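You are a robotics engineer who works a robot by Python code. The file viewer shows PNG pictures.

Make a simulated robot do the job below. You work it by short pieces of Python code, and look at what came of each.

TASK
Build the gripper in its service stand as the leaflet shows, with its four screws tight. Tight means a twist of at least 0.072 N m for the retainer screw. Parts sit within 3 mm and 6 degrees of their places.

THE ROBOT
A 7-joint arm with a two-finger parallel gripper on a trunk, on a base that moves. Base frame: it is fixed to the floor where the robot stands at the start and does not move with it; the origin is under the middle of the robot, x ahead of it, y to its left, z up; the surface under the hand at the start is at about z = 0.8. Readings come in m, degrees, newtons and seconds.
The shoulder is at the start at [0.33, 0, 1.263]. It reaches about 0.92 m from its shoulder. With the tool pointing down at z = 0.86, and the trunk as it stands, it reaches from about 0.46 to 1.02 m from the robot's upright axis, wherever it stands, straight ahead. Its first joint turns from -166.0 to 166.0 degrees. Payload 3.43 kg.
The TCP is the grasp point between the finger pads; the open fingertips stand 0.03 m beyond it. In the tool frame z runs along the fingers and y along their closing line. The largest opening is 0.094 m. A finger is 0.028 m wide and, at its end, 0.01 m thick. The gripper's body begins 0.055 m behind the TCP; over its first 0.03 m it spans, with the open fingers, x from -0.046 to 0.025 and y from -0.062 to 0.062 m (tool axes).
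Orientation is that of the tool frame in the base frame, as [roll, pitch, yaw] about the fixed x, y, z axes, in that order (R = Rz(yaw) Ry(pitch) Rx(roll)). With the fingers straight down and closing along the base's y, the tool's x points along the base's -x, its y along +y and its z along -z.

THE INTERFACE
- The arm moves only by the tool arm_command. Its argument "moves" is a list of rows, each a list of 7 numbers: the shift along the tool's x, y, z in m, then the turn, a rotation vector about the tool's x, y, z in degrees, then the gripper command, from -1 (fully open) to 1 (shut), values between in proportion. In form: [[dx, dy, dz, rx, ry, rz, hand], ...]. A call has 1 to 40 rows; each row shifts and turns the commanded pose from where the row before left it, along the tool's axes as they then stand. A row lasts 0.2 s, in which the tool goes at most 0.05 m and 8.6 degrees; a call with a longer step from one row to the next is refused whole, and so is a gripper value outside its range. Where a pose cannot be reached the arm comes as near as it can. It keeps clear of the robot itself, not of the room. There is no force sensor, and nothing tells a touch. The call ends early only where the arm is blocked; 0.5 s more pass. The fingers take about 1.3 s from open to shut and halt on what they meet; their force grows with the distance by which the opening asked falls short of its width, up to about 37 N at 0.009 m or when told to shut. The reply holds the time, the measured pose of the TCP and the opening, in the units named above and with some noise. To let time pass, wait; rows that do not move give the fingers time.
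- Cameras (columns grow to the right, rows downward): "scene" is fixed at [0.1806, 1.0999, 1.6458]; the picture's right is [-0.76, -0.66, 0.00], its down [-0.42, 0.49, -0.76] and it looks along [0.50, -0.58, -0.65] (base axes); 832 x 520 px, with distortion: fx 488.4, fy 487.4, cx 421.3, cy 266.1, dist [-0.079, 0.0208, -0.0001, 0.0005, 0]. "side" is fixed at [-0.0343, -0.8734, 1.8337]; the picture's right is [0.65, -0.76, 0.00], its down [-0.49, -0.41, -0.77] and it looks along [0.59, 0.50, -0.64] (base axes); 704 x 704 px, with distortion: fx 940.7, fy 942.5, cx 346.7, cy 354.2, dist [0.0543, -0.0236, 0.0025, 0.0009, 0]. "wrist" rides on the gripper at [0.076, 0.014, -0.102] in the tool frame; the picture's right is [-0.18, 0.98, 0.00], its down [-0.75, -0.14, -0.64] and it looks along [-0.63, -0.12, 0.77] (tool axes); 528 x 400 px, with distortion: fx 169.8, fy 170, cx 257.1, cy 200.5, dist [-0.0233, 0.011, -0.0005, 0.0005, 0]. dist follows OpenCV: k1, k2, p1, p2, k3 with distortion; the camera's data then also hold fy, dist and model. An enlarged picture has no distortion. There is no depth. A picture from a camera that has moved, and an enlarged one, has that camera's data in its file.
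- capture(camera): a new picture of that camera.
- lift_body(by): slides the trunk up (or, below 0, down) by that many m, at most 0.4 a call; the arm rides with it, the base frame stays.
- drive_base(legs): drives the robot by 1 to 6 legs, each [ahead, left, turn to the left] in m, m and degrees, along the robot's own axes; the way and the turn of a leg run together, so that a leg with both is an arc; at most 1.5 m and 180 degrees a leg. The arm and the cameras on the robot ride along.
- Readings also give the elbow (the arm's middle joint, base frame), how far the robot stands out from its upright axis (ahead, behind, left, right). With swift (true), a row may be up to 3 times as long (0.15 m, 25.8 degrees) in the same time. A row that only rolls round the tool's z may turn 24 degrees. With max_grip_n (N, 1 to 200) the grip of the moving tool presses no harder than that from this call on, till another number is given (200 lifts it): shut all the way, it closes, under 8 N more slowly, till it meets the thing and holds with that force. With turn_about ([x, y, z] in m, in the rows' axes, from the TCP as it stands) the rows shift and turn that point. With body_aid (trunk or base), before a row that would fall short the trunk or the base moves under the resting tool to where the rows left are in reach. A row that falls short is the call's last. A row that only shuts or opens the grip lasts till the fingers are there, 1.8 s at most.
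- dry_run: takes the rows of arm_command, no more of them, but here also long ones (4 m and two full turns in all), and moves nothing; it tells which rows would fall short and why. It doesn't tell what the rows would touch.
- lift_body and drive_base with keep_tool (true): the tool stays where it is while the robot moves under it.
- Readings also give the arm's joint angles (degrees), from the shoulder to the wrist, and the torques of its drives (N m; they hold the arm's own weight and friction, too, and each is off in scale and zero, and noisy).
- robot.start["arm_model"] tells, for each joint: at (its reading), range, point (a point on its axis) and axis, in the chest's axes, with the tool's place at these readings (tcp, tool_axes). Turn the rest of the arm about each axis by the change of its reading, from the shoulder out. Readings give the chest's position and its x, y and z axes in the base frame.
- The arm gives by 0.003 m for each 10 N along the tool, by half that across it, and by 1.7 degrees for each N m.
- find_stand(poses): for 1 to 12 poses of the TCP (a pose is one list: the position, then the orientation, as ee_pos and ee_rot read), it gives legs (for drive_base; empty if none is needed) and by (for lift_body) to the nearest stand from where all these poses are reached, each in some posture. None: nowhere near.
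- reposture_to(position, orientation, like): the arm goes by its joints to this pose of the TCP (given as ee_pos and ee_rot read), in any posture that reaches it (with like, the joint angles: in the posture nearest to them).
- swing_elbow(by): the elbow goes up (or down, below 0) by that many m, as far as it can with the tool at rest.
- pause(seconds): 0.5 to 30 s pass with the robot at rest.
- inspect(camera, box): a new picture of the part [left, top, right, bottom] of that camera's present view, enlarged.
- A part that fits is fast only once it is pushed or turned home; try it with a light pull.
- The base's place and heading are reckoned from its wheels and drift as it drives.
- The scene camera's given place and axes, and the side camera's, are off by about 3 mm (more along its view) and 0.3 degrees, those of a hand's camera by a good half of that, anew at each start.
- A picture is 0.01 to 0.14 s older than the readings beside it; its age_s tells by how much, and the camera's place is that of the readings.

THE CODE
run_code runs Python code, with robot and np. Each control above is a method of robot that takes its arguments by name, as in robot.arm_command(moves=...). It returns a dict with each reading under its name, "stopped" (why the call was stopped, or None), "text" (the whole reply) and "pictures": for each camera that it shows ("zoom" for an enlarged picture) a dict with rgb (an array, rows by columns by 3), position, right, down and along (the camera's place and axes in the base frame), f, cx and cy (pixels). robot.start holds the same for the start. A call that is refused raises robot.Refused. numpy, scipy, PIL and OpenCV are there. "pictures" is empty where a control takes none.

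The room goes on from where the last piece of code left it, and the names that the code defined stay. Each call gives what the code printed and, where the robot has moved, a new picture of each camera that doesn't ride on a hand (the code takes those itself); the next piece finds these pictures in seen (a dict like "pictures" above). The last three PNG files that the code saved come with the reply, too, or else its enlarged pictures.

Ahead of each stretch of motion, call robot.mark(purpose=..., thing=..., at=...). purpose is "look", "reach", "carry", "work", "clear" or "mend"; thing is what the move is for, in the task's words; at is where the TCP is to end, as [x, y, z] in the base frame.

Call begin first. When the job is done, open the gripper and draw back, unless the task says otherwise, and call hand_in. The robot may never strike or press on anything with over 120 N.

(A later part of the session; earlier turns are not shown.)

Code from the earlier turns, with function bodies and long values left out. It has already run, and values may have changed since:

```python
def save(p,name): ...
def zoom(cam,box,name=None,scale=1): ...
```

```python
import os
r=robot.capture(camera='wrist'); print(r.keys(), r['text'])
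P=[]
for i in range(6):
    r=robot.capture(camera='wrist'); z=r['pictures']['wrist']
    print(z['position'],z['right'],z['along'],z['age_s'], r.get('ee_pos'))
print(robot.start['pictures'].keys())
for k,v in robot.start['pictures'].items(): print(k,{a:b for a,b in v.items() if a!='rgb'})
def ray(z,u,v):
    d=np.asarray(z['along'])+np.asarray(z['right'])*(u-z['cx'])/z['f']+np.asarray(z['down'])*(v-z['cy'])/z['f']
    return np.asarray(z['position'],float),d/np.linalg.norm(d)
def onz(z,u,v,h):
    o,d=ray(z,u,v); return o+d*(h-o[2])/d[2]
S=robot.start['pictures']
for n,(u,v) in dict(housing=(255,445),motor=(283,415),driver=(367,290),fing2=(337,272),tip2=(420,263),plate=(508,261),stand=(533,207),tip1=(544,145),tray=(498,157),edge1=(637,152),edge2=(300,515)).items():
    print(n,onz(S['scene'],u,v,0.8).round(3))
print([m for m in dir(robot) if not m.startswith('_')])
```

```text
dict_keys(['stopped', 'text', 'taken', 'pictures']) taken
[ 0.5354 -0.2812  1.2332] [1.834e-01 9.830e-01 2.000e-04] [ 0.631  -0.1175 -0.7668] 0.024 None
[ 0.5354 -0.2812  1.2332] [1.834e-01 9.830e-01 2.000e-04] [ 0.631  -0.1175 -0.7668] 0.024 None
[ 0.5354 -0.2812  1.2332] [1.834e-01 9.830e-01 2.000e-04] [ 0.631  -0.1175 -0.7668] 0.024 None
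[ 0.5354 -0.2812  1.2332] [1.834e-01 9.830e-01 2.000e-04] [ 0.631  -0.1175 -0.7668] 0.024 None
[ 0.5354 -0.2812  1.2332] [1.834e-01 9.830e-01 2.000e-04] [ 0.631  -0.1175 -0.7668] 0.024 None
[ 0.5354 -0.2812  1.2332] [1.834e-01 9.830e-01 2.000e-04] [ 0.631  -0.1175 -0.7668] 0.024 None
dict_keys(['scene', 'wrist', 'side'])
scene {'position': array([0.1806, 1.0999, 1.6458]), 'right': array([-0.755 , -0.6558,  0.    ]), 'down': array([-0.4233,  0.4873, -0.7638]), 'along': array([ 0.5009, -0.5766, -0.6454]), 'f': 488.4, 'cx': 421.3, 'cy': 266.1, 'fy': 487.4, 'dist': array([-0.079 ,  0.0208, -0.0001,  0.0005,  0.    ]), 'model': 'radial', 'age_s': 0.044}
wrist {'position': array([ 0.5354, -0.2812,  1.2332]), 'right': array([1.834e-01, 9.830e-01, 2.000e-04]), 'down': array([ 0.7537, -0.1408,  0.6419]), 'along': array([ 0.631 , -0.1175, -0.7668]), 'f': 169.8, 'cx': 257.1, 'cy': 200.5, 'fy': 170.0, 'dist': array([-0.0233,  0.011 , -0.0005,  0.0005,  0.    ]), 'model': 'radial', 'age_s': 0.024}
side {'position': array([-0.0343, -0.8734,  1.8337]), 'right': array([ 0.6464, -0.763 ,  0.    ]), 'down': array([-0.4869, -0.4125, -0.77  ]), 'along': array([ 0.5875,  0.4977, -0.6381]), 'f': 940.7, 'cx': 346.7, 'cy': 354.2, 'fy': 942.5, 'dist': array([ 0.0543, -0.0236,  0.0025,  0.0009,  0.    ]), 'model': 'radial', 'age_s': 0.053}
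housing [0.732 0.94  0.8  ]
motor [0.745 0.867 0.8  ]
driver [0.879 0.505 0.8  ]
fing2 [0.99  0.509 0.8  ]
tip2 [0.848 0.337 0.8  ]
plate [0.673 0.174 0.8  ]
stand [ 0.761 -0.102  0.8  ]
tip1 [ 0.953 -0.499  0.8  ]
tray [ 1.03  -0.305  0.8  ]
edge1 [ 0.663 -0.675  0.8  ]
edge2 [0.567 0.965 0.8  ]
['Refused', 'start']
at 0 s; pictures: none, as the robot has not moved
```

```python
lib = r'''
import numpy as np, cv2
from PIL import Image, ImageDraw
from scipy.spatial.transform import Rotation as Rot
from scipy.optimize import least_squares
from scipy.ndimage import map_coordinates, gaussian_filter
COR={'scene':np.zeros(6),'side':np.zeros(6),'wrist':np.zeros(6)}
def Rz(a):
    a=np.radians(a); c,s=np.cos(a),np.sin(a); return np.array([[c,-s,0],[s,c,0],[0,0,1.]])
def Ry(a): return Rot.from_euler('y',a,degrees=True).as_matrix()
def Rx(a): return Rot.from_euler('x',a,degrees=True).as_matrix()
def rv(v): return Rot.from_rotvec(np.asarray(v,float)).as_matrix()
def ortho(M):
    U,_,Vt=np.linalg.svd(M); return U@Vt
class View:
    def __init__(s,cam,z):
        s.cam=cam; s.rgb=np.asarray(z['rgb']).astype(np.uint8)
        s.p0=np.asarray(z['position'],float); s.R0=ortho(np.array([z['right'],z['down'],z['along']],float).T)  # columns
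        s.f=z['f']; s.cx=z['cx']; s.cy=z['cy']; s.fy=z.get('fy',s.f); s.dist=z.get('dist',None)
        s._g=None; s.pose=None; s.W=(np.eye(3),np.zeros(3))
    def PR(s,cor=None):
        if s.pose is not None: return s.pose
        c=(cor or COR)[s.cam]
        p=s.p0+s.R0@c[:3]; R=s.R0@rv(c[3:])
        return s.W[0]@p+s.W[1], s.W[0]@R
    def proj(s,X,cor=None,PR=None):
        p,R=PR if PR is not None else s.PR(cor)
        Y=(np.asarray(X,float)-p)@R
        x=Y[...,0]/Y[...,2]; y=Y[...,1]/Y[...,2]
        if s.dist is not None:
            k1,k2,p1,p2,k3=s.dist; r2=x*x+y*y; k=1+k1*r2+k2*r2*r2
            x,y=x*k+2*p1*x*y+p2*(r2+2*x*x), y*k+p1*(r2+2*y*y)+2*p2*x*y
        return np.stack([s.f*x+s.cx,s.fy*y+s.cy],-1)
    def ray(s,u,v,sc=1):
        u=(u+.5)/sc-.5; v=(v+.5)/sc-.5
        p,R=s.PR(); x=(u-s.cx)/s.f; y=(v-s.cy)/s.fy
        if s.dist is not None:
            x,y=cv2.undistortPoints(np.array([[[x,y]]],float),np.eye(3),np.asarray(s.dist,float))[0,0]
        d=R@np.array([x,y,1.]); return p,d/np.linalg.norm(d)
    def onz(s,u,v,h,sc=1):
        o,d=s.ray(u,v,sc); return o+d*(h-o[2])/d[2]
    @property
    def g(s):
        if s._g is None:
            im=(s.rgb.astype(np.float32)/255)**0.8*255
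            s._g=[gaussian_filter(im[...,i],0.8) for i in range(3)]
        return s._g
def tri(*rays):
    A=np.zeros((3,3)); b=np.zeros(3)
    for o,d in rays:
        M=np.eye(3)-np.outer(d,d); A+=M; b+=M@o
    X=np.linalg.solve(A,b)
    return X,[np.linalg.norm(np.cross(X-o,d)) for o,d in rays]
def render(v,polys=(),sc=1.0,crop=None,gam=1.0,pts=None,col=(0,255,0),PR=None):
    im=v.rgb
    if gam!=1: im=(255*(im/255.)**gam).astype(np.uint8)
    x0=y0=0
    if crop is not None:
        x0,y0,x1,y1=[int(c) for c in crop]
        im=np.asarray(Image.fromarray(im).crop((x0,y0,x1,y1)))
    im=np.ascontiguousarray(cv2.resize(im,None,fx=sc,fy=sc,interpolation=cv2.INTER_CUBIC))
    T=lambda q:((np.asarray(q)-[x0,y0]+.5)*sc-.5)
    for P in polys:
        q=T(v.proj(P,PR=PR))
        if np.abs(q).max()<1e5: cv2.polylines(im,[np.round(q*16).astype(np.int32)],False,col,1,cv2.LINE_AA,4)
    if pts is not None:
        for q in T(pts): cv2.circle(im,tuple(np.round(q*16).astype(int)),16,(255,0,255),-1,cv2.LINE_AA,4)
    return im
def put(name,*ims):
    h=max(i.shape[0] for i in ims)
    Image.fromarray(np.hstack([np.pad(i,((0,h-i.shape[0]),(0,4),(0,0))) for i in ims])).save(name)
def around(v,P,m=25,PR=None):
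    q=v.proj(np.vstack(P),PR=PR); return [*(q.min(0)-m),*(q.max(0)+m)]
'''
open('lib.py','w').write(lib); exec(lib)
FULL={k:View(k,robot.start['pictures'][k]) for k in ('scene','side','wrist')}
SZ={'scene':(832,520),'side':(704,704),'wrist':(528,400)}
def Z(cam,box): 
    v=View(cam,robot.inspect(camera=cam,box=[int(round(b)) for b in box])['pictures']['zoom']); return v
def Zat(cam,X,mag=6,full=None):
    fv=full or FULL[cam]
    u,v=fv.proj(X); W,H=SZ[cam]; w,h=W/mag/2,H/mag/2
    u=min(max(u,w),W-w); v=min(max(v,h),H-h)
    return Z(cam,[u-w,v-h,u+w,v+h])
V={}
V['d_stand']=Z('side',[245,345,365,465]); V['d_plate']=Z('side',[105,300,235,430]); V['d_rack']=Z('side',[380,380,497,497])
V['d_cov']=Z('side',[490,410,607,527]); V['d_tray']=Z('side',[415,315,540,440]); V['d_drv']=Z('side',[35,175,175,315])
V['c_hous']=Z('scene',[190,385,329,472]); V['c_drv']=Z('scene',[315,230,454,327]); V['c_kit']=Z('scene',[475,125,614,212])
V['c_stand']=Z('scene',[455,183,594,283])
V['d_cap']=Z('side',[420,430,537,547])
put('a.png',render(V['c_stand'],sc=1.8))
V['w0a']=Z('wrist',[190,140,330,246]); V['w0b']=Z('wrist',[290,95,450,216])
put('b.png',render(V['w0a'],sc=1.4),render(V['w0b'],sc=1.4))
```

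```text
at 0 s; pictures: a.png, b.png
```

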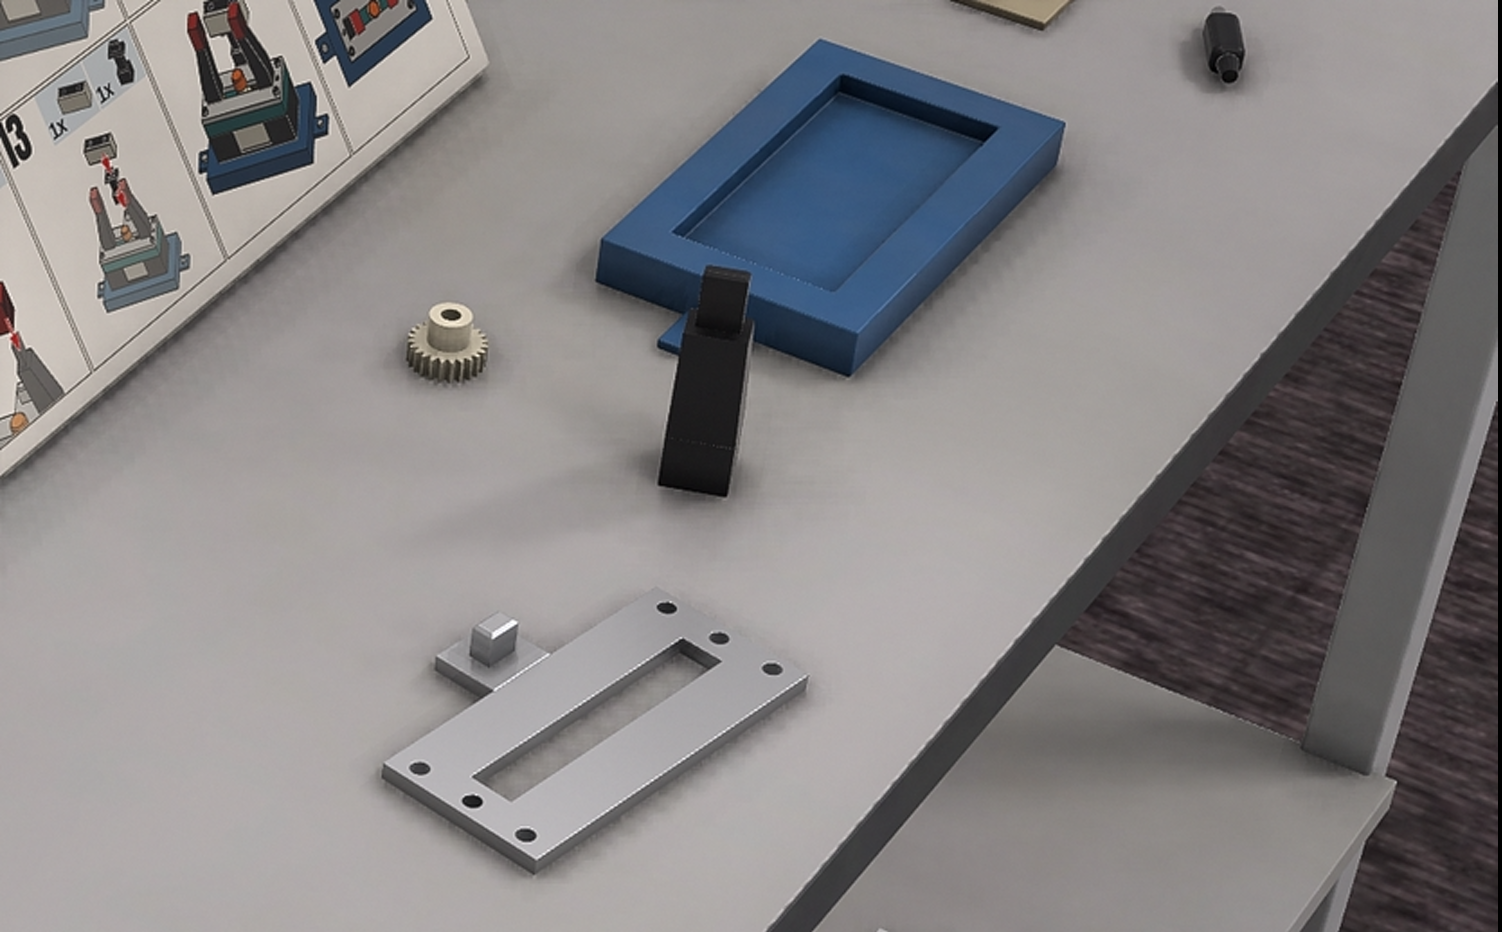

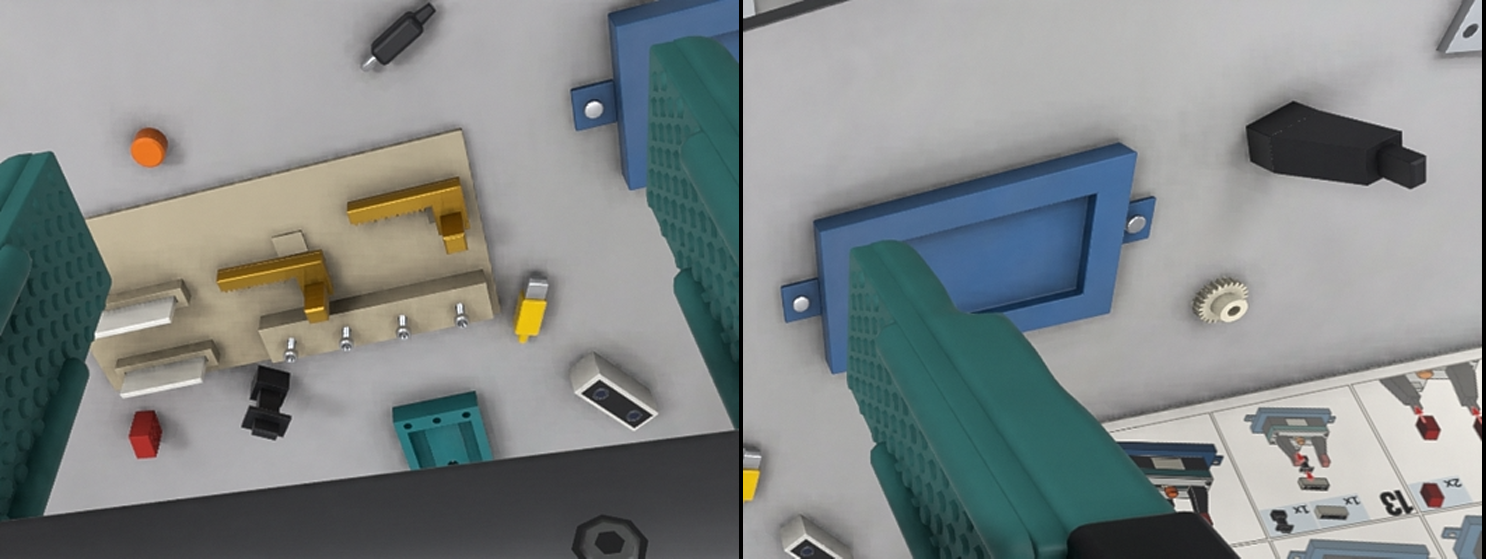

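```python
np.set_printoptions(precision=4,suppress=True,linewidth=170)
OB={ # name: list of (view,u,v,scale)
'st_pp':[('d_stand',359,221,1.6),('c_stand',601,240,1.8)],
'st_pm':[('d_stand',1094,581,1.6),('c_stand',821,39,1.8)],
'st_mm':[('d_stand',765,897,1.6),('c_stand',1065,121,1.8),('w0b',815-743,221,1.4)],
'st_mp':[('d_stand',15,511,1.6),('c_stand',857,334,1.8),('w0b',1136-743,152,1.4)],
'st_mp_b':[('d_stand',21,584,1.6),('c_stand',851,377,1.8)],
'pk_pp':[('d_stand',373,305,1.6),('c_stand',674,234,1.8)],
'pk_pm':[('d_stand',954,598,1.6),('c_stand',841,74,1.8)],
'pk_mm':[('d_stand',742,797,1.6),('c_stand',1000,126,1.8)],
'pk_mp':[('d_stand',154,493,1.6),('c_stand',835,291,1.8)],
'pin_top':[('d_stand',118,24,1.6),('c_stand',451,314,1.8),('w0b',1234-743,310,1.4)],
'h1':[('d_plate',262,361,1.6),('c_stand',420,768,1.8)],
'h2':[('d_plate',177,404,1.6),('c_stand',472,801,1.8)],
'h3':[('d_plate',90,448,1.6),('c_stand',525,834,1.8)],
'h4':[('d_plate',586,629,1.6),('c_stand',666,607,1.8)],
'h5':[('d_plate',499,676,1.6),('c_stand',719,638,1.8)],
'h6':[('d_plate',412,723,1.6),('c_stand',772,669,1.8)],
'pl_b':[('d_plate',393,782,1.6),('c_stand',806,688,1.8)],
't_c':[('d_tray',771,551,1.6),('c_kit',249,347,1.8)],
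't1':[('d_tray',530,640,1.6),('c_kit',367,392,1.8),('w0a',465,413,1.4)],
't2':[('d_tray',628,683,1.6),('c_kit',395,369,1.8),('w0a',437,419,1.4)],
't3':[('d_tray',727,727,1.6),('c_kit',422,347,1.8),('w0a',408,425,1.4)],
't5':[('d_tray',917,357,1.6),('c_kit',111,281,1.8)],
't6':[('d_tray',1013,397,1.6),('c_kit',139,260,1.8)],
's1':[('d_rack',545,258,1.6),('c_kit',608,441,1.8),('w0a',462,322,1.4)],
's2':[('d_rack',731,346,1.6),('c_kit',656,400,1.8),('w0a',404,333,1.4)],
's3':[('d_rack',922,435,1.6),('c_kit',703,360,1.8),('w0a',347,344,1.4)],
's4':[('d_cov',63,239,1.6),('c_kit',749,321,1.8),('w0a',290,356,1.4)],
'kit_mp':[('d_rack',54,714,1.6),('c_kit',866,648,1.8),('w0a',462,130,1.4)],
'drv_tip':[('d_drv',86,831,1.6),('c_drv',1066,858,1.8)],
'drv_hole':[('d_drv',679,394,1.6),('c_drv',493,466,1.8)],
'tip2':[('d_drv',972,771,1.6),('c_drv',1086,263,1.8)],
'tip1':[('d_cov',947,397,1.6),('c_kit',746,169,1.8)],
'f2top':[('d_drv',946,75,1.6),('c_drv',240,172,1.8)],
'f1top':[('d_plate',898,385,1.6),('c_stand',728,270,1.8)],
}
PT={}
for k,o in OB.items():
    X,e=tri(*[V[n].ray(u,v,s) for n,u,v,s in o[:2]]); PT[k]=X
    ex=''
    if len(o)>2:
        n,u,v,s=o[2]; ex=V[n].onz(u,v,X[2],s)-X
    print(k,X,np.round(np.array(e)*1000,1),ex)
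```

```text
st_pp [ 0.8023 -0.0256  0.8183] [1.6 1.6] 
st_pm [ 0.8139 -0.1845  0.8187] [1.6 1.6] 
st_mm [ 0.7216 -0.1917  0.8189] [1.4 1.4] [-0.0075 -0.0003  0.    ]
st_mp [ 0.7092 -0.033   0.8184] [1.4 1.4] [-0.0012  0.0029  0.    ]
st_mp_b [ 0.7088 -0.0331  0.8018] [1.6 1.6] 
pk_pp [ 0.786  -0.0439  0.8191] [2.2 2.2] 
pk_pm [ 0.7962 -0.1688  0.8183] [1.3 1.3] 
pk_mm [ 0.7366 -0.1737  0.8191] [1.3 1.3] 
pk_mp [ 0.727  -0.0486  0.8193] [1.5 1.5] 
pin_top [0.8138 0.0448 0.8194] [1.2 1.2] [-0.0012  0.0039  0.    ]
h1 [0.6975 0.2278 0.8077] [1.6 1.6] 
h2 [0.6778 0.2302 0.8077] [1.6 1.6] 
h3 [0.6579 0.2325 0.8078] [1.5 1.5] 
h4 [0.6846 0.1167 0.8077] [1.4 1.4] 
h5 [0.6646 0.119  0.8076] [1.5 1.5] 
h6 [0.6448 0.1213 0.8076] [1.6 1.6] 
pl_b [0.6351 0.1164 0.8022] [1.4 1.4] 
t_c [ 1.0307 -0.3047  0.8071] [1.3 1.3] 
t1 [ 0.9733 -0.2897  0.8156] [1.2 1.2] [0.0002 0.0022 0.    ]
t2 [ 0.9749 -0.3097  0.8157] [1.2 1.2] [0.0007 0.0031 0.    ]
t3 [ 0.9768 -0.3297  0.8155] [1.1 1.1] [0.0013 0.0029 0.    ]
t5 [ 1.0866 -0.2997  0.8155] [1.2 1.2] 
t6 [ 1.0885 -0.3196  0.8154] [1.1 1.1] 
s1 [ 0.8779 -0.2833  0.8335] [1.2 1.2] [0.0003 0.0023 0.    ]
s2 [ 0.8805 -0.3182  0.8334] [1.2 1.2] [-0.0001  0.0025  0.    ]
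s3 [ 0.8832 -0.3531  0.8334] [1.2 1.2] [-0.0004  0.0026  0.    ]
s4 [ 0.8859 -0.3881  0.8335] [1.4 1.4] [0.     0.0018 0.    ]
kit_mp [ 0.7694 -0.269   0.804 ] [1.1 1.1] [0.0006 0.0025 0.    ]
drv_tip [0.7122 0.5036 0.808 ] [2. 2.] 
drv_hole [0.9024 0.5142 0.8331] [1.6 1.6] 
tip2 [0.8466 0.3421 0.8261] [2. 2.] 
tip1 [ 0.9537 -0.5071  0.8246] [1. 1.] 
f2top [0.9956 0.5127 0.8825] [1.9 1.9] 
f1top [0.715  0.0517 0.8833] [1.3 1.3]
at 0 s; pictures: none, as the robot has not moved
```

```python
keys=list(OB)
def unpack(x):
    return {'scene':x[0:6],'side':x[6:12],'wrist':x[12:18]}, x[18:].reshape(-1,3)
def res(x):
    c,X=unpack(x); r=[]
    for i,k in enumerate(keys):
        for n,u,v,s in OB[k]:
            r+=list((V[n].proj(X[i],c)-[(u+.5)/s-.5,(v+.5)/s-.5])/1.2)
    for k,sp,sr in (('scene',.003,.3),('side',.003,.3),('wrist',.002,.2)):
        r+=list(c[k][:3]/sp)+list(c[k][3:]/np.radians(sr))
    I=lambda k:X[keys.index(k),2]
    for g in (['st_pp','st_pm','st_mm','st_mp','pk_pm','pk_mm','pk_mp'],['h1','h2','h3','h4','h5','h6'],['t1','t2','t3','t5','t6'],['s1','s2','s3','s4'],['tip1','tip2'],['f1top','f2top'],['pl_b','st_mp_b']):
        zz=np.array([I(k) for k in g]); r+=list((zz-zz.mean())/.0002)
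    return np.array(r)
x0=np.r_[np.zeros(18),np.array([PT[k] for k in keys]).ravel()]
s=least_squares(res,x0,loss='soft_l1',x_scale=1e-3)
c,X=unpack(s.x)
for k in c: COR[k]=c[k].copy(); print(k,c[k][:3]*1000,np.degrees(c[k][3:]))
for i,k in enumerate(keys): PT[k]=X[i]; print(k,X[i],end=' | ')
print('\nrms',np.sqrt(np.mean(s.fun**2)))
D=lambda a,b:round(np.linalg.norm(PT[a]-PT[b])*1000,2)
print(D('h1','h3'),D('h4','h6'),D('h1','h4'),D('h3','h6'),D('t1','t3'),D('t2','t5'),D('s1','s4'),D('st_pp','st_pm'),D('st_pm','st_mm'),D('pk_mm','pk_mp'),D('pk_pm','pk_mm'))
lib2=r'''
def seg(a,b,n=None):
    a=np.asarray(a,float); b=np.asarray(b,float)
    return np.linspace(a,b,n or 12)
def circ(c,r,a0=0,a1=360,n=24):
    t=np.radians(np.linspace(a0,a1,n)); return np.asarray(c,float)+np.stack([r*np.cos(t),r*np.sin(t),0*t],1)
def rect(x0,x1,y0,y1,z):
    c=[(x0,y0,z),(x1,y0,z),(x1,y1,z),(x0,y1,z)]; return [seg(c[i],c[(i+1)%4]) for i in range(4)]
def boxe(x0,x1,y0,y1,z0,z1,eye=None,bottom=True):
    """edges of a box that face the eye (eye in the box's frame)"""
    lo=np.array([x0,y0,z0]);hi=np.array([x1,y1,z1]); out=[]
    vis=lambda ax,sd: True if eye is None else (eye[ax]>hi[ax] if sd else eye[ax]<lo[ax])
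    for ax in range(3):
        a,b=[i for i in range(3) if i!=ax]
        for sa in (0,1):
            for sb in (0,1):
                if vis(a,sa) or vis(b,sb):
                    if not bottom and b==2 and sb==0: continue
                    p=lo.copy(); p[a]=(lo,hi)[sa][a]; p[b]=(lo,hi)[sb][b]; q=p.copy(); q[ax]=hi[ax]; out.append(seg(p,q))
    return out
def cyl(c,r,z0,z1,eye,top=True,bot=False):
    a=np.arctan2(eye[1]-c[1],eye[0]-c[0]); d=np.hypot(eye[1]-c[1],eye[0]-c[0]); b=np.arccos(min(1,r/d)); out=[]
    for t in (a+b,a-b):
        p=np.array([c[0]+r*np.cos(t),c[1]+r*np.sin(t)]); out.append(seg([*p,z0],[*p,z1]))
    if top: out.append(circ([c[0],c[1],z1],r))
    if bot: out.append(circ([c[0],c[1],z0],r,np.degrees(a-b),np.degrees(a+b),12))
    return out
def find_edges(v,polys,rad,PR=None,minc=1.5,mask=None):
    """for the inner points of each polyline: index, found pixel, normal, strength"""
    idx=[];Q=[];N=[];k=0
    for P in polys:
        q=v.proj(P,PR=PR); t=q[2:]-q[:-2]; t/=np.linalg.norm(t,axis=1,keepdims=True)+1e-9
        idx+=list(range(k+1,k+len(P)-1)); Q.append(q[1:-1]); N.append(np.stack([-t[:,1],t[:,0]],1)); k+=len(P)
    idx=np.array(idx);Q=np.vstack(Q);N=np.vstack(N);T=np.stack([N[:,1],-N[:,0]],1)
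    s=np.arange(-rad-1,rad+1.01,.25); G=0
    for ch in v.g:
        pr=0
        for dt in (-1,0,1):
            pp=Q[:,None]+N[:,None]*s[None,:,None]+T[:,None]*dt
            pr=pr+map_coordinates(ch,[pp[...,1],pp[...,0]],order=1,mode='nearest')/3
        G=G+(pr[:,4:]-pr[:,:-4])**2
    G=np.sqrt(G/3); ss=s[2:-2]
    Gw=G*np.exp(-.5*(ss/(rad*1.0))**2)
    pk=np.zeros_like(G,bool); pk[:,1:-1]=(G[:,1:-1]>=G[:,2:])&(G[:,1:-1]>=G[:,:-2])
    j=np.argmax(Gw*pk,1); ar=np.arange(len(j)); ok=pk[ar,j]&(G[ar,j]>minc)
    j=np.clip(j,1,G.shape[1]-2); a,b,c=G[ar,j-1],G[ar,j],G[ar,j+1]
    off=ss[j]+.25*np.clip(.5*(a-c)/(a-2*b+c-1e-9),-1,1)
    F=Q+N*off[:,None]; H,W=v.rgb.shape[:2]
    ok&=(Q[:,0]>3)&(Q[:,0]<W-4)&(Q[:,1]>3)&(Q[:,1]<H-4)
    if mask is not None: ok&=mask(v,F)
    return idx[ok],F[ok],N[ok],b[ok]
def fit(model,p0,free,views,rads=(6,4,3,2,2),prior=None,verbose=True,minc=1.5,mask=None):
    """model(p,view)->polylines in the world; p is a dict; lengths in m, angles (names from 'a') in degrees"""
    p=dict(p0); sc=np.array([.1 if k[0]=='a' else 1e-4 for k in free])
    for rad in rads:
        E=[find_edges(v,model(p,v),rad,minc=minc,mask=mask) for v in views]
        base=np.array([p[k] for k in free])
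        def r(x):
            q=dict(p); q.update(zip(free,base+x*sc)); o=[]
            for v,(i,F,N,g) in zip(views,E):
                o.append(((v.proj(np.vstack(model(q,v))[i])-F)*N).sum(1)*np.minimum(1,g/8)**.5)
            if prior: o.append(np.array([(q[k]-m)/sd for k,(m,sd) in prior.items()]))
            o.append(x*1e-3)
            return np.concatenate(o)
        s=least_squares(r,np.zeros(len(free)),loss='cauchy',f_scale=max(.5,rad/4),diff_step=None,max_nfev=15)
        p.update(zip(free,base+s.x*sc))
    if verbose:
        try: sd=np.sqrt(np.diag(np.linalg.inv(s.jac.T@s.jac)))*sc*.7
        except Exception: sd=sc*0
        print(' '.join(f"{k}={p[k]:.2f}({d:.2f})" if k[0]=='a' else f"{k}={p[k]*1000:.2f}({d*1000:.2f})" for k,d in zip(free,sd)),'| n',[len(e[0]) for e in E],'med %.2f'%np.median(np.abs(s.fun)))
    p['_pts']=[e[1] for e in E]
    return p
def frame(p):
    R=Rz(p['a'])@Ry(p.get('ay',0))@Rx(p.get('ax',0)); return R,np.array([p['x'],p['y'],p['z']])
def placed(local):
    def m(p,v):
        R,t=frame(p); eye=(v.PR()[0]-t)@R
        return [P@R.T+t for P in local(p,eye)]
    return m
def over(model,p,views,name='a.png',h=600,gam=1,m=25,pts=False):
    ims=[]
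    for i,v in enumerate(views):
        P=model(p,v); c=around(v,P,m); sc=min(h/(c[3]-c[1]),(1600/len(views))/(c[2]-c[0]),5)
        ims.append(render(v,P,sc,c,gam,pts=p['_pts'][i] if pts else None))
    put(name,*ims)
'''
open('lib2.py','w').write(lib2); exec(lib2)
```

```text
scene [ 0.2307  0.1793 -0.4699] [ 0.088  -0.0035  0.005 ]
side [-0.619   0.8361  0.5247] [ 0.0456 -0.0759 -0.1463]
wrist [-0.1807  0.6105  0.0325] [-0.0183 -0.0912  0.0207]
st_pp [ 0.8006 -0.0249  0.8211] | st_pm [ 0.8128 -0.1834  0.8211] | st_mm [ 0.7203 -0.191   0.8211] | st_mp [ 0.7076 -0.0325  0.821 ] | st_mp_b [ 0.7075 -0.0325  0.804 ] | pk_pp [ 0.7848 -0.0432  0.8219] | pk_pm [ 0.7945 -0.168   0.8211] | pk_mm [ 0.7354 -0.1728  0.8211] | pk_mp [ 0.7258 -0.0477  0.8212] | pin_top [0.812  0.0457 0.8215] | h1 [0.6959 0.2284 0.8095] | h2 [0.6762 0.2306 0.8095] | h3 [0.6563 0.2329 0.8095] | h4 [0.6831 0.1173 0.8095] | h5 [0.6631 0.1195 0.8095] | h6 [0.6434 0.1217 0.8095] | pl_b [0.6337 0.1168 0.804 ] | t_c [ 1.0288 -0.303   0.8103] | t1 [ 0.9714 -0.2882  0.8187] | t2 [ 0.9732 -0.3081  0.8187] | t3 [ 0.975  -0.328   0.8187] | t5 [ 1.0846 -0.2978  0.8187] | t6 [ 1.0863 -0.3177  0.8187] | s1 [ 0.8763 -0.282   0.8363] | s2 [ 0.8789 -0.3168  0.8363] | s3 [ 0.8817 -0.3517  0.8363] | s4 [ 0.8846 -0.3866  0.8363] | kit_mp [ 0.7682 -0.268   0.8065] | drv_tip [0.7102 0.504  0.8097] | drv_hole [0.8997 0.515  0.8354] | tip2 [0.8446 0.343  0.8281] | tip1 [ 0.9518 -0.5053  0.828 ] | f2top [0.9925 0.5136 0.885 ] | f1top [0.7135 0.0525 0.8851] | 
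rms 0.5578626693224518
39.85 39.92 111.84 111.96 39.96 111.83 104.94 158.95 92.75 125.4 59.3
at 0 s; pictures: none, as the robot has not moved
```

```python
ZT=0.804
@placed
def m_stand(p,eye):
    L,W,H,l,w,d=p['L']/2,p['W']/2,p['H'],p['l']/2,p['w']/2,p['d']
    out=boxe(-L,L,-W,W,0,H,eye)+rect(-l,l,-w,w,H)
    sx=-np.sign(eye[0]); sy=-np.sign(eye[1])
    out+=[seg((sx*l,-w*.7,H-d),(sx*l,w*.7,H-d)),seg((-l*.8,sy*w,H-d),(l*.8,sy*w,H-d))]
    return out
st=dict(x=.7603,y=-.108,z=ZT,a=-85.6,L=.159,W=.093,H=.017,l=.1254,w=.0594,d=.009)
vs=[V['d_stand'],V['c_stand']]
st=fit(m_stand,st,list(st),vs,rads=(5,3,2,2))
over(m_stand,st,vs,'a.png')
v=V['c_hous']
for n,(u,w) in dict(b1=(789,878),b2=(1039,636),b3=(362,499),m1=(1024,445),m2=(1147,354)).items(): print(n,v.onz(u,w,ZT,1.8))
for h in (.838,.84,.842,.844,.846):
    print(h,[v.onz(u,w,h,1.8)[:2] for u,w in ((743,769),(1000,527),(309,389),(568,173))], np.linalg.norm(v.onz(367,370,h,1.8)-v.onz(761,712,h,1.8)))
for h in (.838,.84,.842,.844,.846):
    print(h,[v.onz(u,w,h,1.8)[:2] for u,w in ((995,349),(1116,258),(863,203),(987,116))])
put('b.png',render(v,sc=2.4,crop=(150,50,660,500),gam=.55))
```

```text
x=760.32(0.05) y=-107.80(0.04) z=803.98(0.10) a=-85.57(0.04) L=159.22(0.12) W=93.37(0.10) H=17.03(0.11) l=125.34(0.10) w=59.41(0.11) d=7.23(0.09) | n [146, 149] med 0.13
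b1 [0.6776 0.9668 0.804 ]
b2 [0.6818 0.9095 0.804 ]
b3 [0.8007 0.9761 0.804 ]
m1 [0.7158 0.8875 0.804 ]
m2 [0.7138 0.86   0.804 ]
0.838 [array([0.6799, 0.9659]), array([0.684 , 0.9089]), array([0.803 , 0.9754]), array([0.8074, 0.9179])] 0.11227822579947609
0.84 [array([0.6787, 0.9663]), array([0.6828, 0.9094]), array([0.8014, 0.9757]), array([0.8058, 0.9184])] 0.11200029782381776
0.842 [array([0.6775, 0.9666]), array([0.6815, 0.9099]), array([0.7999, 0.976 ]), array([0.8043, 0.9188])] 0.11172236984815945
0.844 [array([0.6762, 0.9669]), array([0.6803, 0.9103]), array([0.7983, 0.9763]), array([0.8027, 0.9193])] 0.11144444187250113
0.846 [array([0.675 , 0.9672]), array([0.679 , 0.9108]), array([0.7968, 0.9766]), array([0.8012, 0.9197])] 0.11116651389684304
0.838 [array([0.7144, 0.8875]), array([0.7131, 0.8607]), array([0.7592, 0.8848]), array([0.7574, 0.8575])]
0.84 [array([0.7131, 0.888 ]), array([0.7118, 0.8613]), array([0.7577, 0.8854]), array([0.756 , 0.8581])]
0.842 [array([0.7118, 0.8885]), array([0.7105, 0.8619]), array([0.7563, 0.8859]), array([0.7545, 0.8587])]
0.844 [array([0.7104, 0.8891]), array([0.7092, 0.8625]), array([0.7549, 0.8864]), array([0.7531, 0.8593])]
0.846 [array([0.7091, 0.8896]), array([0.7078, 0.8631]), array([0.7534, 0.887 ]), array([0.7517, 0.8599])]
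at 0 s; pictures: a.png, b.png
```

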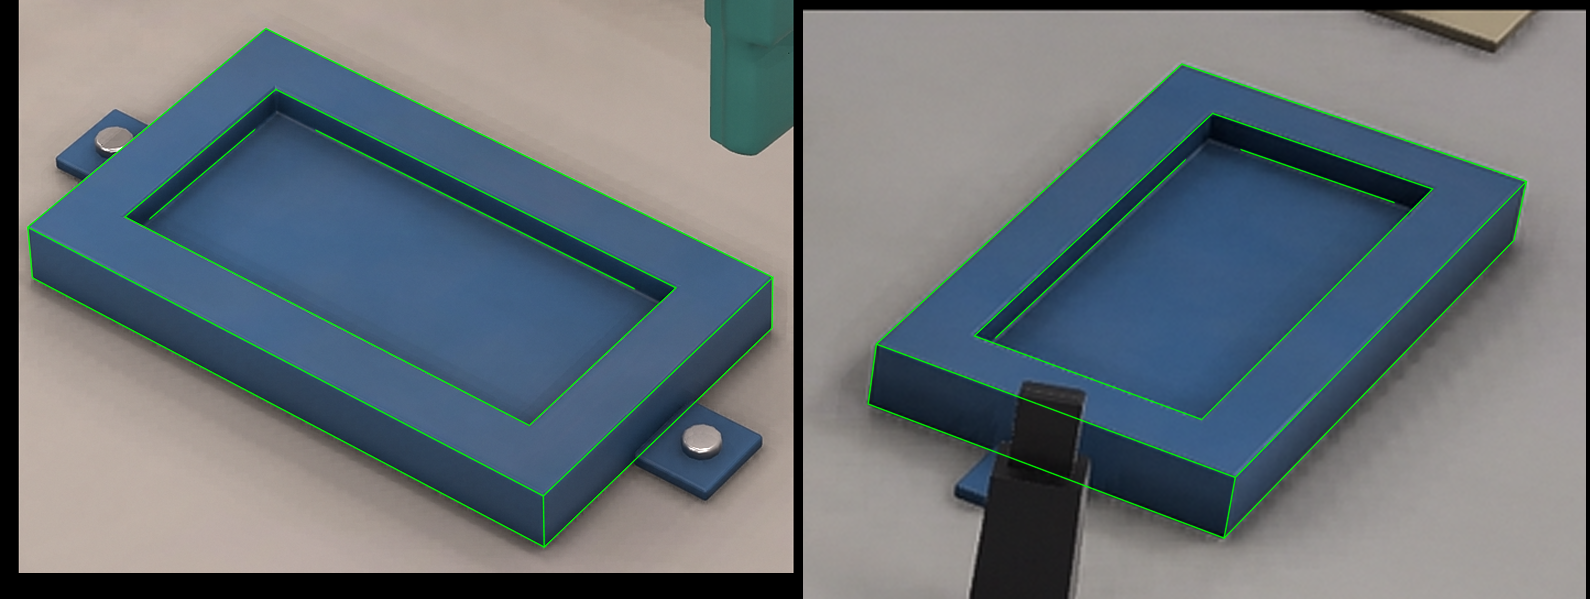

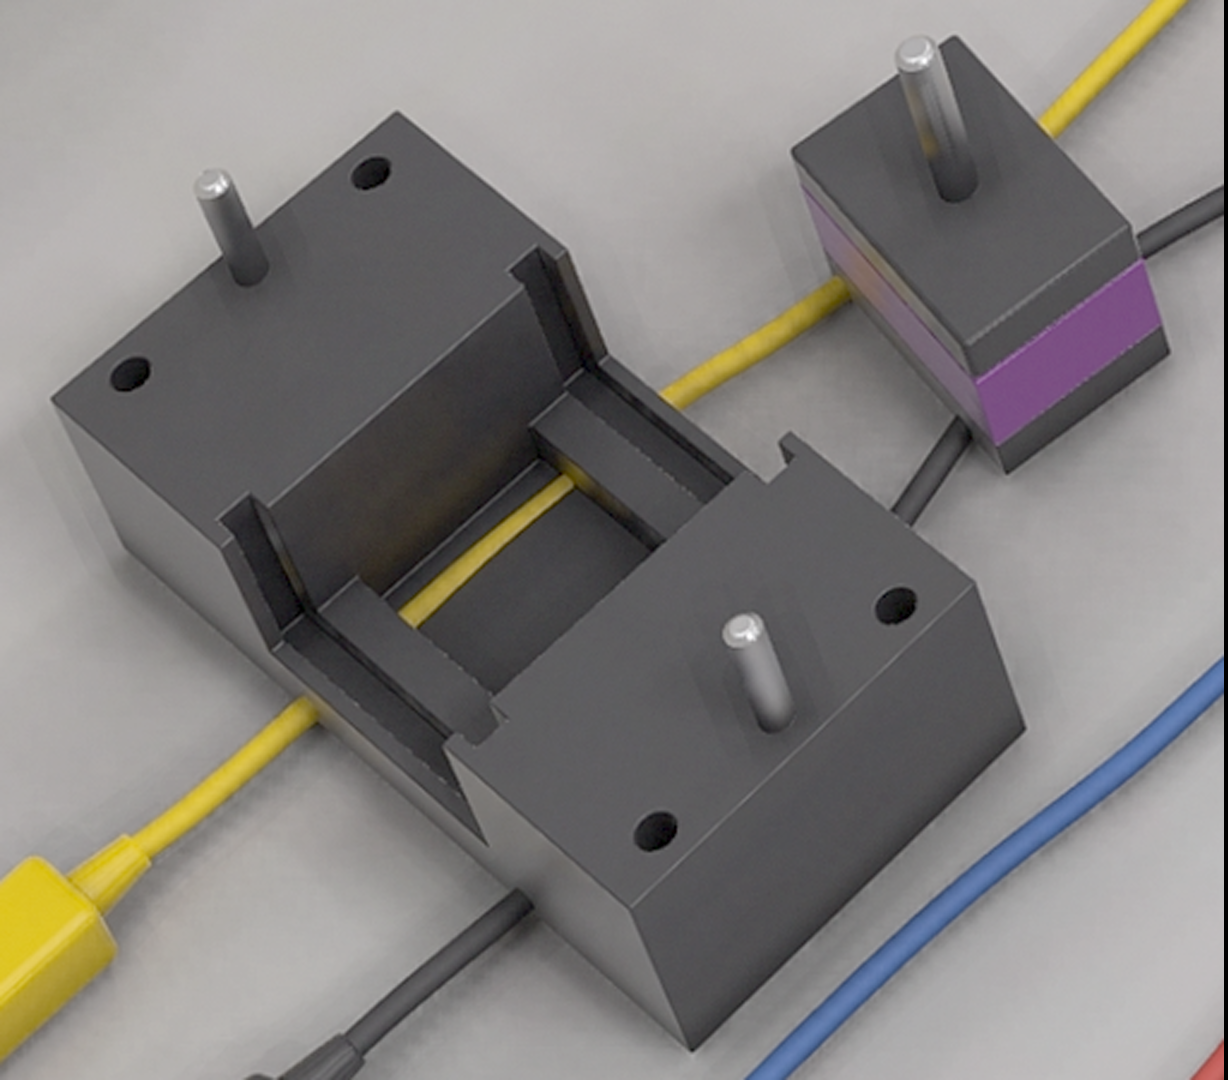

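```python
def holes6(z,r,mid=True,rm=None):
    o=[circ((sx*.056,sy*.02,z),r,n=14) for sx in(-1,1) for sy in(-1,1)]
    if mid: o+=[circ((sx*.056,0,z),rm or r,n=14) for sx in(-1,1)]
    return o
def l_hous(p,eye,inner=True):
    L,W,H,g=p['L']/2,p['W']/2,p['H'],p['g']/2; sw0,sw1,sl=p['s0'],p['s1'],p['sl']/2; hs=p['hs']
    ex,ey=np.sign(eye[0]),np.sign(eye[1]); out=[]
    for s in(-1,1):
        out+=[seg((s*L,-W,H),(s*L,W,H)),seg((s*g,-sw0,H),(s*g,sw0,H))]
        for t in(-1,1):
            out+=[seg((s*L,t*W,H),(s*g,t*W,H))]
            if inner: out+=[seg((s*g,t*sw0,H),(s*sl,t*sw0,H),4),seg((s*sl,t*sw0,H),(s*sl,t*sw1,H),5),seg((s*g,t*sw1,H),(s*sl,t*sw1,H),4)]
        out+=cyl((s*.056,0),p['rp'],H+.002,H+p['hp']-.001,eye,top=False)
    out+=[seg((ex*L,-W,0),(ex*L,W,0)),seg((-L,ey*W,0),(L,ey*W,0))]
    out+=[seg((ex*L,-W,0),(ex*L,-W,H)),seg((ex*L,W,0),(ex*L,W,H)),seg((-ex*L,ey*W,0),(-ex*L,ey*W,H))]
    out+=holes6(H,p['rh'],False)
    if inner:
        out+=[seg((-ex*g,t*W,hs),(0,t*W,hs)) for t in(-1,1)]+[seg((-ex*g,t*p['mw']/2,hs),(0,t*p['mw']/2,hs)) for t in(-1,1)]
        out+=[seg((-ex*g,ey*W,hs),(-ex*g,ey*W,H))]
    return out
m_hous=placed(l_hous)
ho=dict(x=.7408,y=.9428,z=ZT,a=4.4,L=.1228,W=.0572,H=.0385,g=.0465,s0=.0215,s1=.0265,sl=.052,hs=.012,mw=.028,rp=.0025,hp=.024,rh=.0026)
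v=V['c_hous']
ho=fit(m_hous,ho,['x','y','a','L','W','H','g','rh','rp'],[v],rads=(5,3,2))
ho=fit(m_hous,ho,['x','y','z','a','L','W','H','g','rh','rp','s0','s1','sl','hs','mw'],[v],rads=(4,3,2,2))
def l_mot(p,eye):
    L,W,H=p['L']/2,p['W']/2,p['H']
    return boxe(-L,L,-W,W,0,H,eye)+cyl((p['sx'],0),p['r'],H+.002,p['Hs']-.001,eye,top=False)
m_mot=placed(l_mot)
mo=dict(x=.7365,y=.8728,z=ZT,a=-3.5,L=.0445,W=.027,H=.035,sx=.008,r=.003,Hs=.07)
mo=fit(m_mot,mo,['x','y','a','L','W','H','sx','r'],[v],rads=(6,4,3,2))
put('a.png',render(v,m_hous(ho,v)+m_mot(mo,v),sc=2.4,crop=(150,50,660,500),gam=.55))
# heights of pin and shaft tops
def height_on(v,u,w,sc,xy):
    o,d=v.ray(u,w,sc); t=((np.array(xy)-o[:2])@d[:2])/(d[:2]@d[:2]); return o+t*d
R,t=frame(ho)
print(height_on(v,429,226,1.8,(R@[.056,0,0]+t)[:2])-t,height_on(v,827,559,1.8,(R@[-.056,0,0]+t)[:2])-t)
R,t=frame(mo); b=v.onz(987,229,t[2]+mo['H'],1.8); print('shaft base',(b-t)@R, height_on(v,957,127,1.8,b[:2])-t)
```

```text
x=740.85(0.12) y=942.94(0.04) a=4.25(0.03) L=123.41(0.18) W=57.76(0.05) H=38.06(0.19) g=47.05(0.13) rh=2.67(0.05) rp=2.47(0.05) | n [280] med 0.20
x=741.49(0.63) y=942.74(0.18) z=803.31(0.98) a=4.24(0.03) L=123.71(0.20) W=57.84(0.09) H=37.80(0.21) g=47.11(0.14) rh=2.66(0.05) rp=2.48(0.05) s0=21.55(0.15) s1=26.44(0.15) sl=55.15(0.20) hs=11.59(0.31) mw=29.52(0.21) | n [288] med 0.18
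x=737.20(0.12) y=872.32(0.06) a=-3.86(0.15) L=45.48(0.17) W=27.78(0.08) H=32.40(0.22) sx=8.85(0.43) r=4.03(0.13) | n [97] med 0.12
[0.0558 0.004  0.0598] [-0.0559 -0.0044  0.0605]
shaft base [0.0006 0.0001 0.0324] [ 0.0004 -0.0004  0.0649]
at 0 s; pictures: a.png
```

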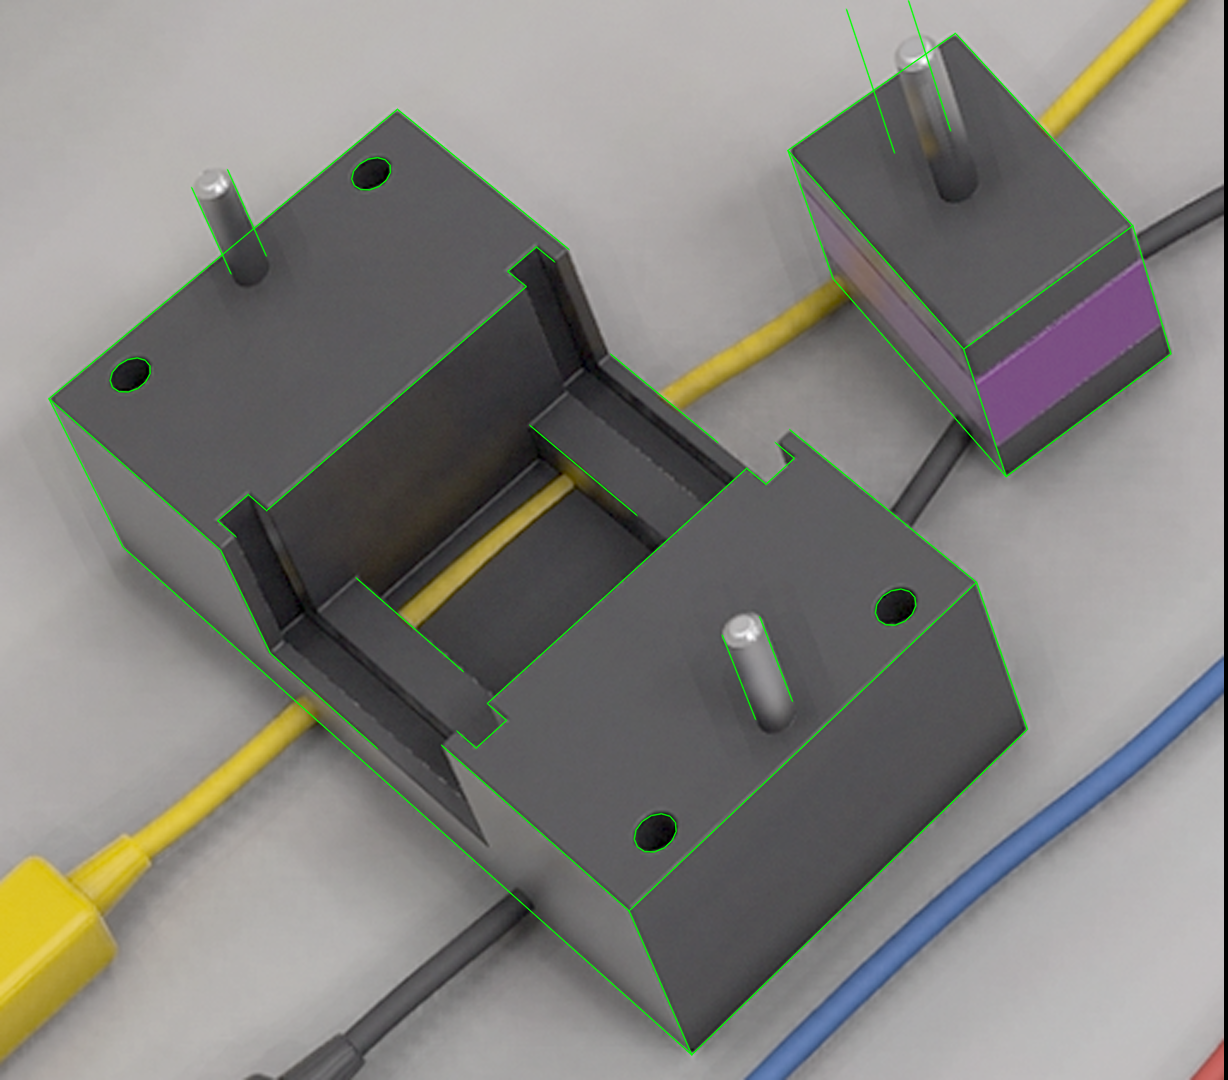

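```python
mo['sx']=0; mo['Hs']=.065; mo['z']=ho['z']
mo=fit(m_mot,mo,['x','y','a','L','W','H','r'],[V['c_hous']],rads=(4,3,2))
def l_tray(p,eye):
    L,W,H,l,w=p['L']/2,p['W']/2,p['H'],p['l']/2,p['w']/2
    out=boxe(-L,L,-W,W,0,H,eye)+rect(-l,l,-w,w,H)+holes6(H,p['rh'],True,p['rm'])+[circ((0,0,p['hf']),p['rc'],n=14)]
    return out
m_tray=placed(l_tray)
tr=dict(x=1.0289,y=-.303,z=ZT,a=5.2,L=.1238,W=.0578,H=.0147,l=.1,w=.044,rh=.003,rm=.003,hf=.0063,rc=.0038)
vs=[V['d_tray'],V['c_kit']]
tr=fit(m_tray,tr,list(tr),vs,rads=(6,4,3,2,2))
over(m_tray,tr,vs,'a.png',gam=.7)
def l_ret(p,eye):
    L,W,H,l,w=p['L']/2,p['W']/2,p['H'],p['l']/2,p['w']/2
    out=boxe(-L,L,-W,W,0,H,eye)+rect(-l,l,-w,w,H)+holes6(H,p['rh'],True,p['rm'])
    tw=p['tw']/2; out+=rect(-tw,tw,W,p['ty'],H)[1:]
    a,b=p['pl']/2,p['pw']/2; out+=boxe(-a,a,p['py']-b,p['py']+b,H,p['ph'],eye)
    return out
m_ret=placed(l_ret)
v=V['d_plate']
re=dict(x=.6697,y=.175,z=ZT,a=-96.6,L=.1238,W=.0578,H=.0055,l=.096,w=.016,rh=.003,rm=.003,tw=.026,ty=.05,pl=.012,pw=.008,py=.04,ph=.016)
R,t=frame(re)
for u,w in ((167,441),(234,408),(509,640),(442,673),(596,456),(499,503),(426,444),(512,468),(543,451),(475,440)): print((v.onz(u,w,.8095,1.6)-t)@R*1000)
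print((tri(v.ray(502,400,1.6),V['c_stand'].ray(495,623,1.8))[0]-t)@R*1000)
v=V['d_cov']
for n,(u,w) in dict(c1a=(408,384),c1b=(725,535),c2a=(253,578),c2b=(574,735)).items():
    o={'c1a':(812,256),'c1b':(881,200),'c2a':(949,295),'c2b':(1013,239)}[n]
    PT[n],e=tri(v.ray(u,w,1.6),V['c_kit'].ray(*o,1.8)); print(n,PT[n],e)
```

```text
x=737.65(0.12) y=872.12(0.06) a=-3.87(0.15) L=45.52(0.17) W=27.81(0.09) H=32.42(0.22) r=3.05(0.06) | n [110] med 0.14
x=1028.89(0.05) y=-303.02(0.03) z=803.76(0.08) a=5.27(0.03) L=123.82(0.11) W=57.87(0.07) H=14.81(0.08) l=99.85(0.13) w=44.11(0.10) rh=2.88(0.04) rm=2.86(0.05) hf=6.46(0.13) rc=3.85(0.08) | n [214, 195] med 0.09
[-47.4565  -7.7898   5.5   ]
[-47.235    7.5826   5.5   ]
[48.4721  7.2304  5.5   ]
[47.8033 -7.6293  5.5   ]
[13.9511 51.464   5.5   ]
[13.0046 29.2384  5.5   ]
[-11.9267  29.0775   5.5   ]
[ 5.7919 37.2409  5.5   ]
[ 5.569 44.717  5.5  ]
[-6.3931 36.8575  5.5   ]
[-0.3282 40.8644 17.1534]
c1a [ 0.8926 -0.4442  0.8361] [np.float64(9.27918452608139e-05), np.float64(9.279184526071826e-05)]
c1b [ 0.8954 -0.4976  0.8368] [np.float64(0.00022755191485656685), np.float64(0.0002275519148564118)]
c2a [ 0.8422 -0.4483  0.8365] [np.float64(0.00018530474915365246), np.float64(0.0001853047491539752)]
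c2b [ 0.8459 -0.5013  0.8365] [np.float64(0.00025271775256359056), np.float64(0.00025271775256340625)]
at 0 s; pictures: a.png
```

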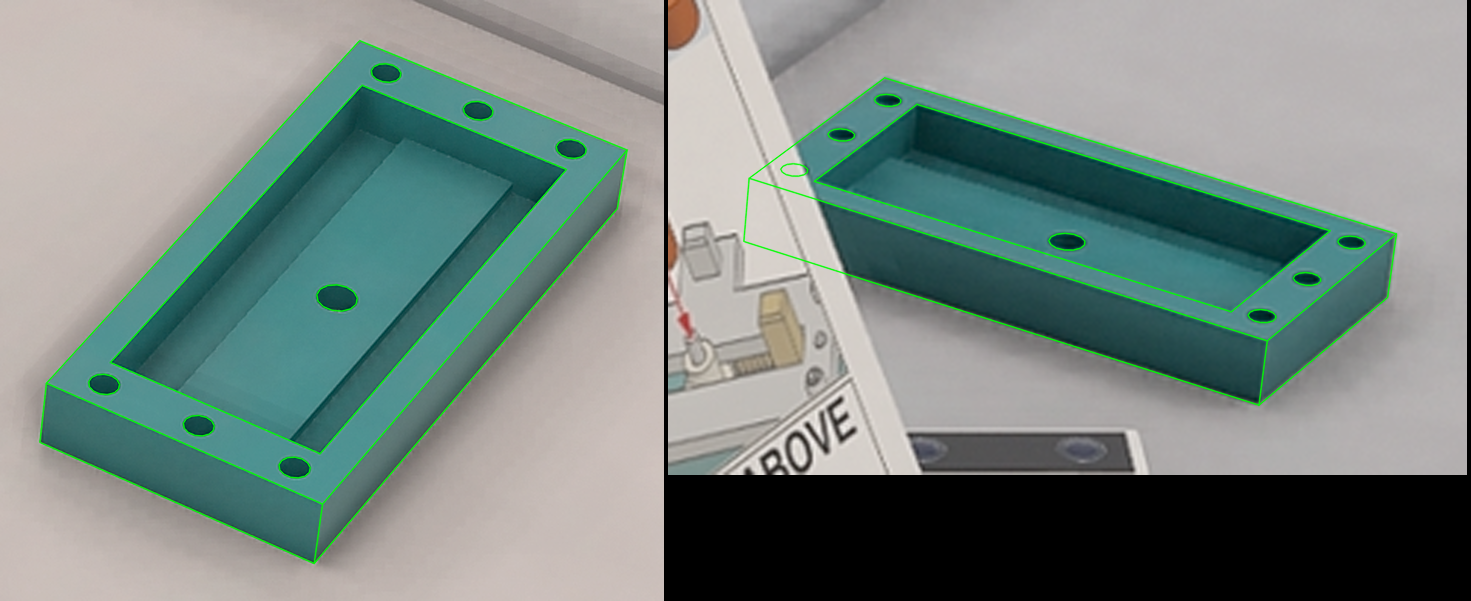

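```python
re.update(l=.0955,w=.015,tw=.026,ty=.0515,py=.041,ph=.0165)
vs=[V['d_plate'],V['c_stand']]
re=fit(m_ret,re,list(k for k in re if k[0]!='_'),vs,rads=(5,3,2,2))
over(m_ret,re,vs,'a.png',h=450)
def l_cov(p,eye):
    return boxe(-p['L']/2,p['L']/2,-p['W']/2,p['W']/2,-.016,0,eye,bottom=False)
m_cov=placed(l_cov)
cv_=[]
vs=[V['d_cov'],V['c_kit']]
for a,b in (('c1a','c1b'),('c2a','c2b')):
    c=(PT[a]+PT[b])/2
    q=dict(x=c[0],y=c[1],z=.8365,a=-86,L=.0535,W=.0033)
    cv_.append(fit(m_cov,q,list(q),vs,rads=(4,3,2,2)))
over(lambda p,v:m_cov(cv_[0],v)+m_cov(cv_[1],v),None,vs,'b.png',h=500)
def l_pin(p,eye):
    return cyl((0,0),p['r'],p['h0']+.001,p['H'],eye)+[circ((0,0,p['H']),p['rb'],n=14)]
m_pin=placed(l_pin)
pn=dict(x=.812,y=.0457,z=ZT,a=0,r=.007,rb=.0032,h0=.008,H=.0175)
V['d_pin']=Zat('side',[.812,.0457,.812])
vs=[V['d_pin'],V['c_stand']]
pn=fit(m_pin,pn,['x','y','r','rb','H'],vs,rads=(4,3,2))
def l_scr(p,eye):
    return cyl((0,0),p['r'],-.005,-.001,eye,top=False)+cyl((0,0),p['rs'],-.014,-.008,eye,top=False)
m_scr=placed(l_scr)
SC=[]
for k,n in (('s1','d_rack'),('s2','d_rack'),('s3','d_rack'),('s4','d_cov')):
    q=dict(x=PT[k][0],y=PT[k][1],z=.8365,a=0,r=.004,rs=.0024)
    SC.append(fit(m_scr,q,['x','y','r','rs'],[V[n],V['c_kit']],rads=(3,2,2)))
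v=V['d_pin']; P=m_pin(pn,v)+[circ((pn['x'],pn['y'],ZT+.008),.013)]
v2=V['d_rack']; P2=m_scr(SC[1],v2)
put('c.png',render(v,P,5,around(v,P,30)),render(v2,[],10,around(v2,P2,22)),render(v2,P2,10,around(v2,P2,22)))
```

```text
x=669.59(0.03) y=175.02(0.03) z=803.47(0.11) a=-96.62(0.03) L=123.99(0.16) W=57.90(0.09) H=5.86(0.10) l=95.88(0.13) w=15.22(0.12) rh=2.89(0.04) rm=2.89(0.06) tw=26.04(0.21) ty=51.74(0.13) pl=11.57(0.14) pw=7.88(0.10) py=41.03(0.06) ph=16.81(0.13) | n [309, 317] med 0.20
x=893.51(0.11) y=-471.07(0.05) z=836.76(0.12) a=-85.70(0.19) L=53.78(0.07) W=3.89(0.10) | n [69, 66] med 0.14
x=843.67(0.08) y=-475.00(0.05) z=836.82(0.10) a=-85.66(0.16) L=53.72(0.07) W=3.87(0.09) | n [70, 70] med 0.15
x=812.30(0.06) y=45.69(0.07) r=6.91(0.04) rb=3.26(0.07) H=17.48(0.07) | n [54, 54] med 0.14
x=876.09(0.08) y=-282.04(0.06) r=4.42(0.06) rs=2.41(0.05) | n [40, 40] med 0.17
x=878.77(0.08) y=-316.91(0.06) r=4.44(0.06) rs=2.42(0.05) | n [40, 38] med 0.18
x=881.43(0.09) y=-351.81(0.06) r=4.46(0.05) rs=2.46(0.06) | n [40, 40] med 0.19
x=884.58(0.12) y=-386.98(0.07) r=3.92(0.07) rs=1.94(0.05) | n [39, 36] med 0.25
at 0 s; pictures: a.png, b.png
```

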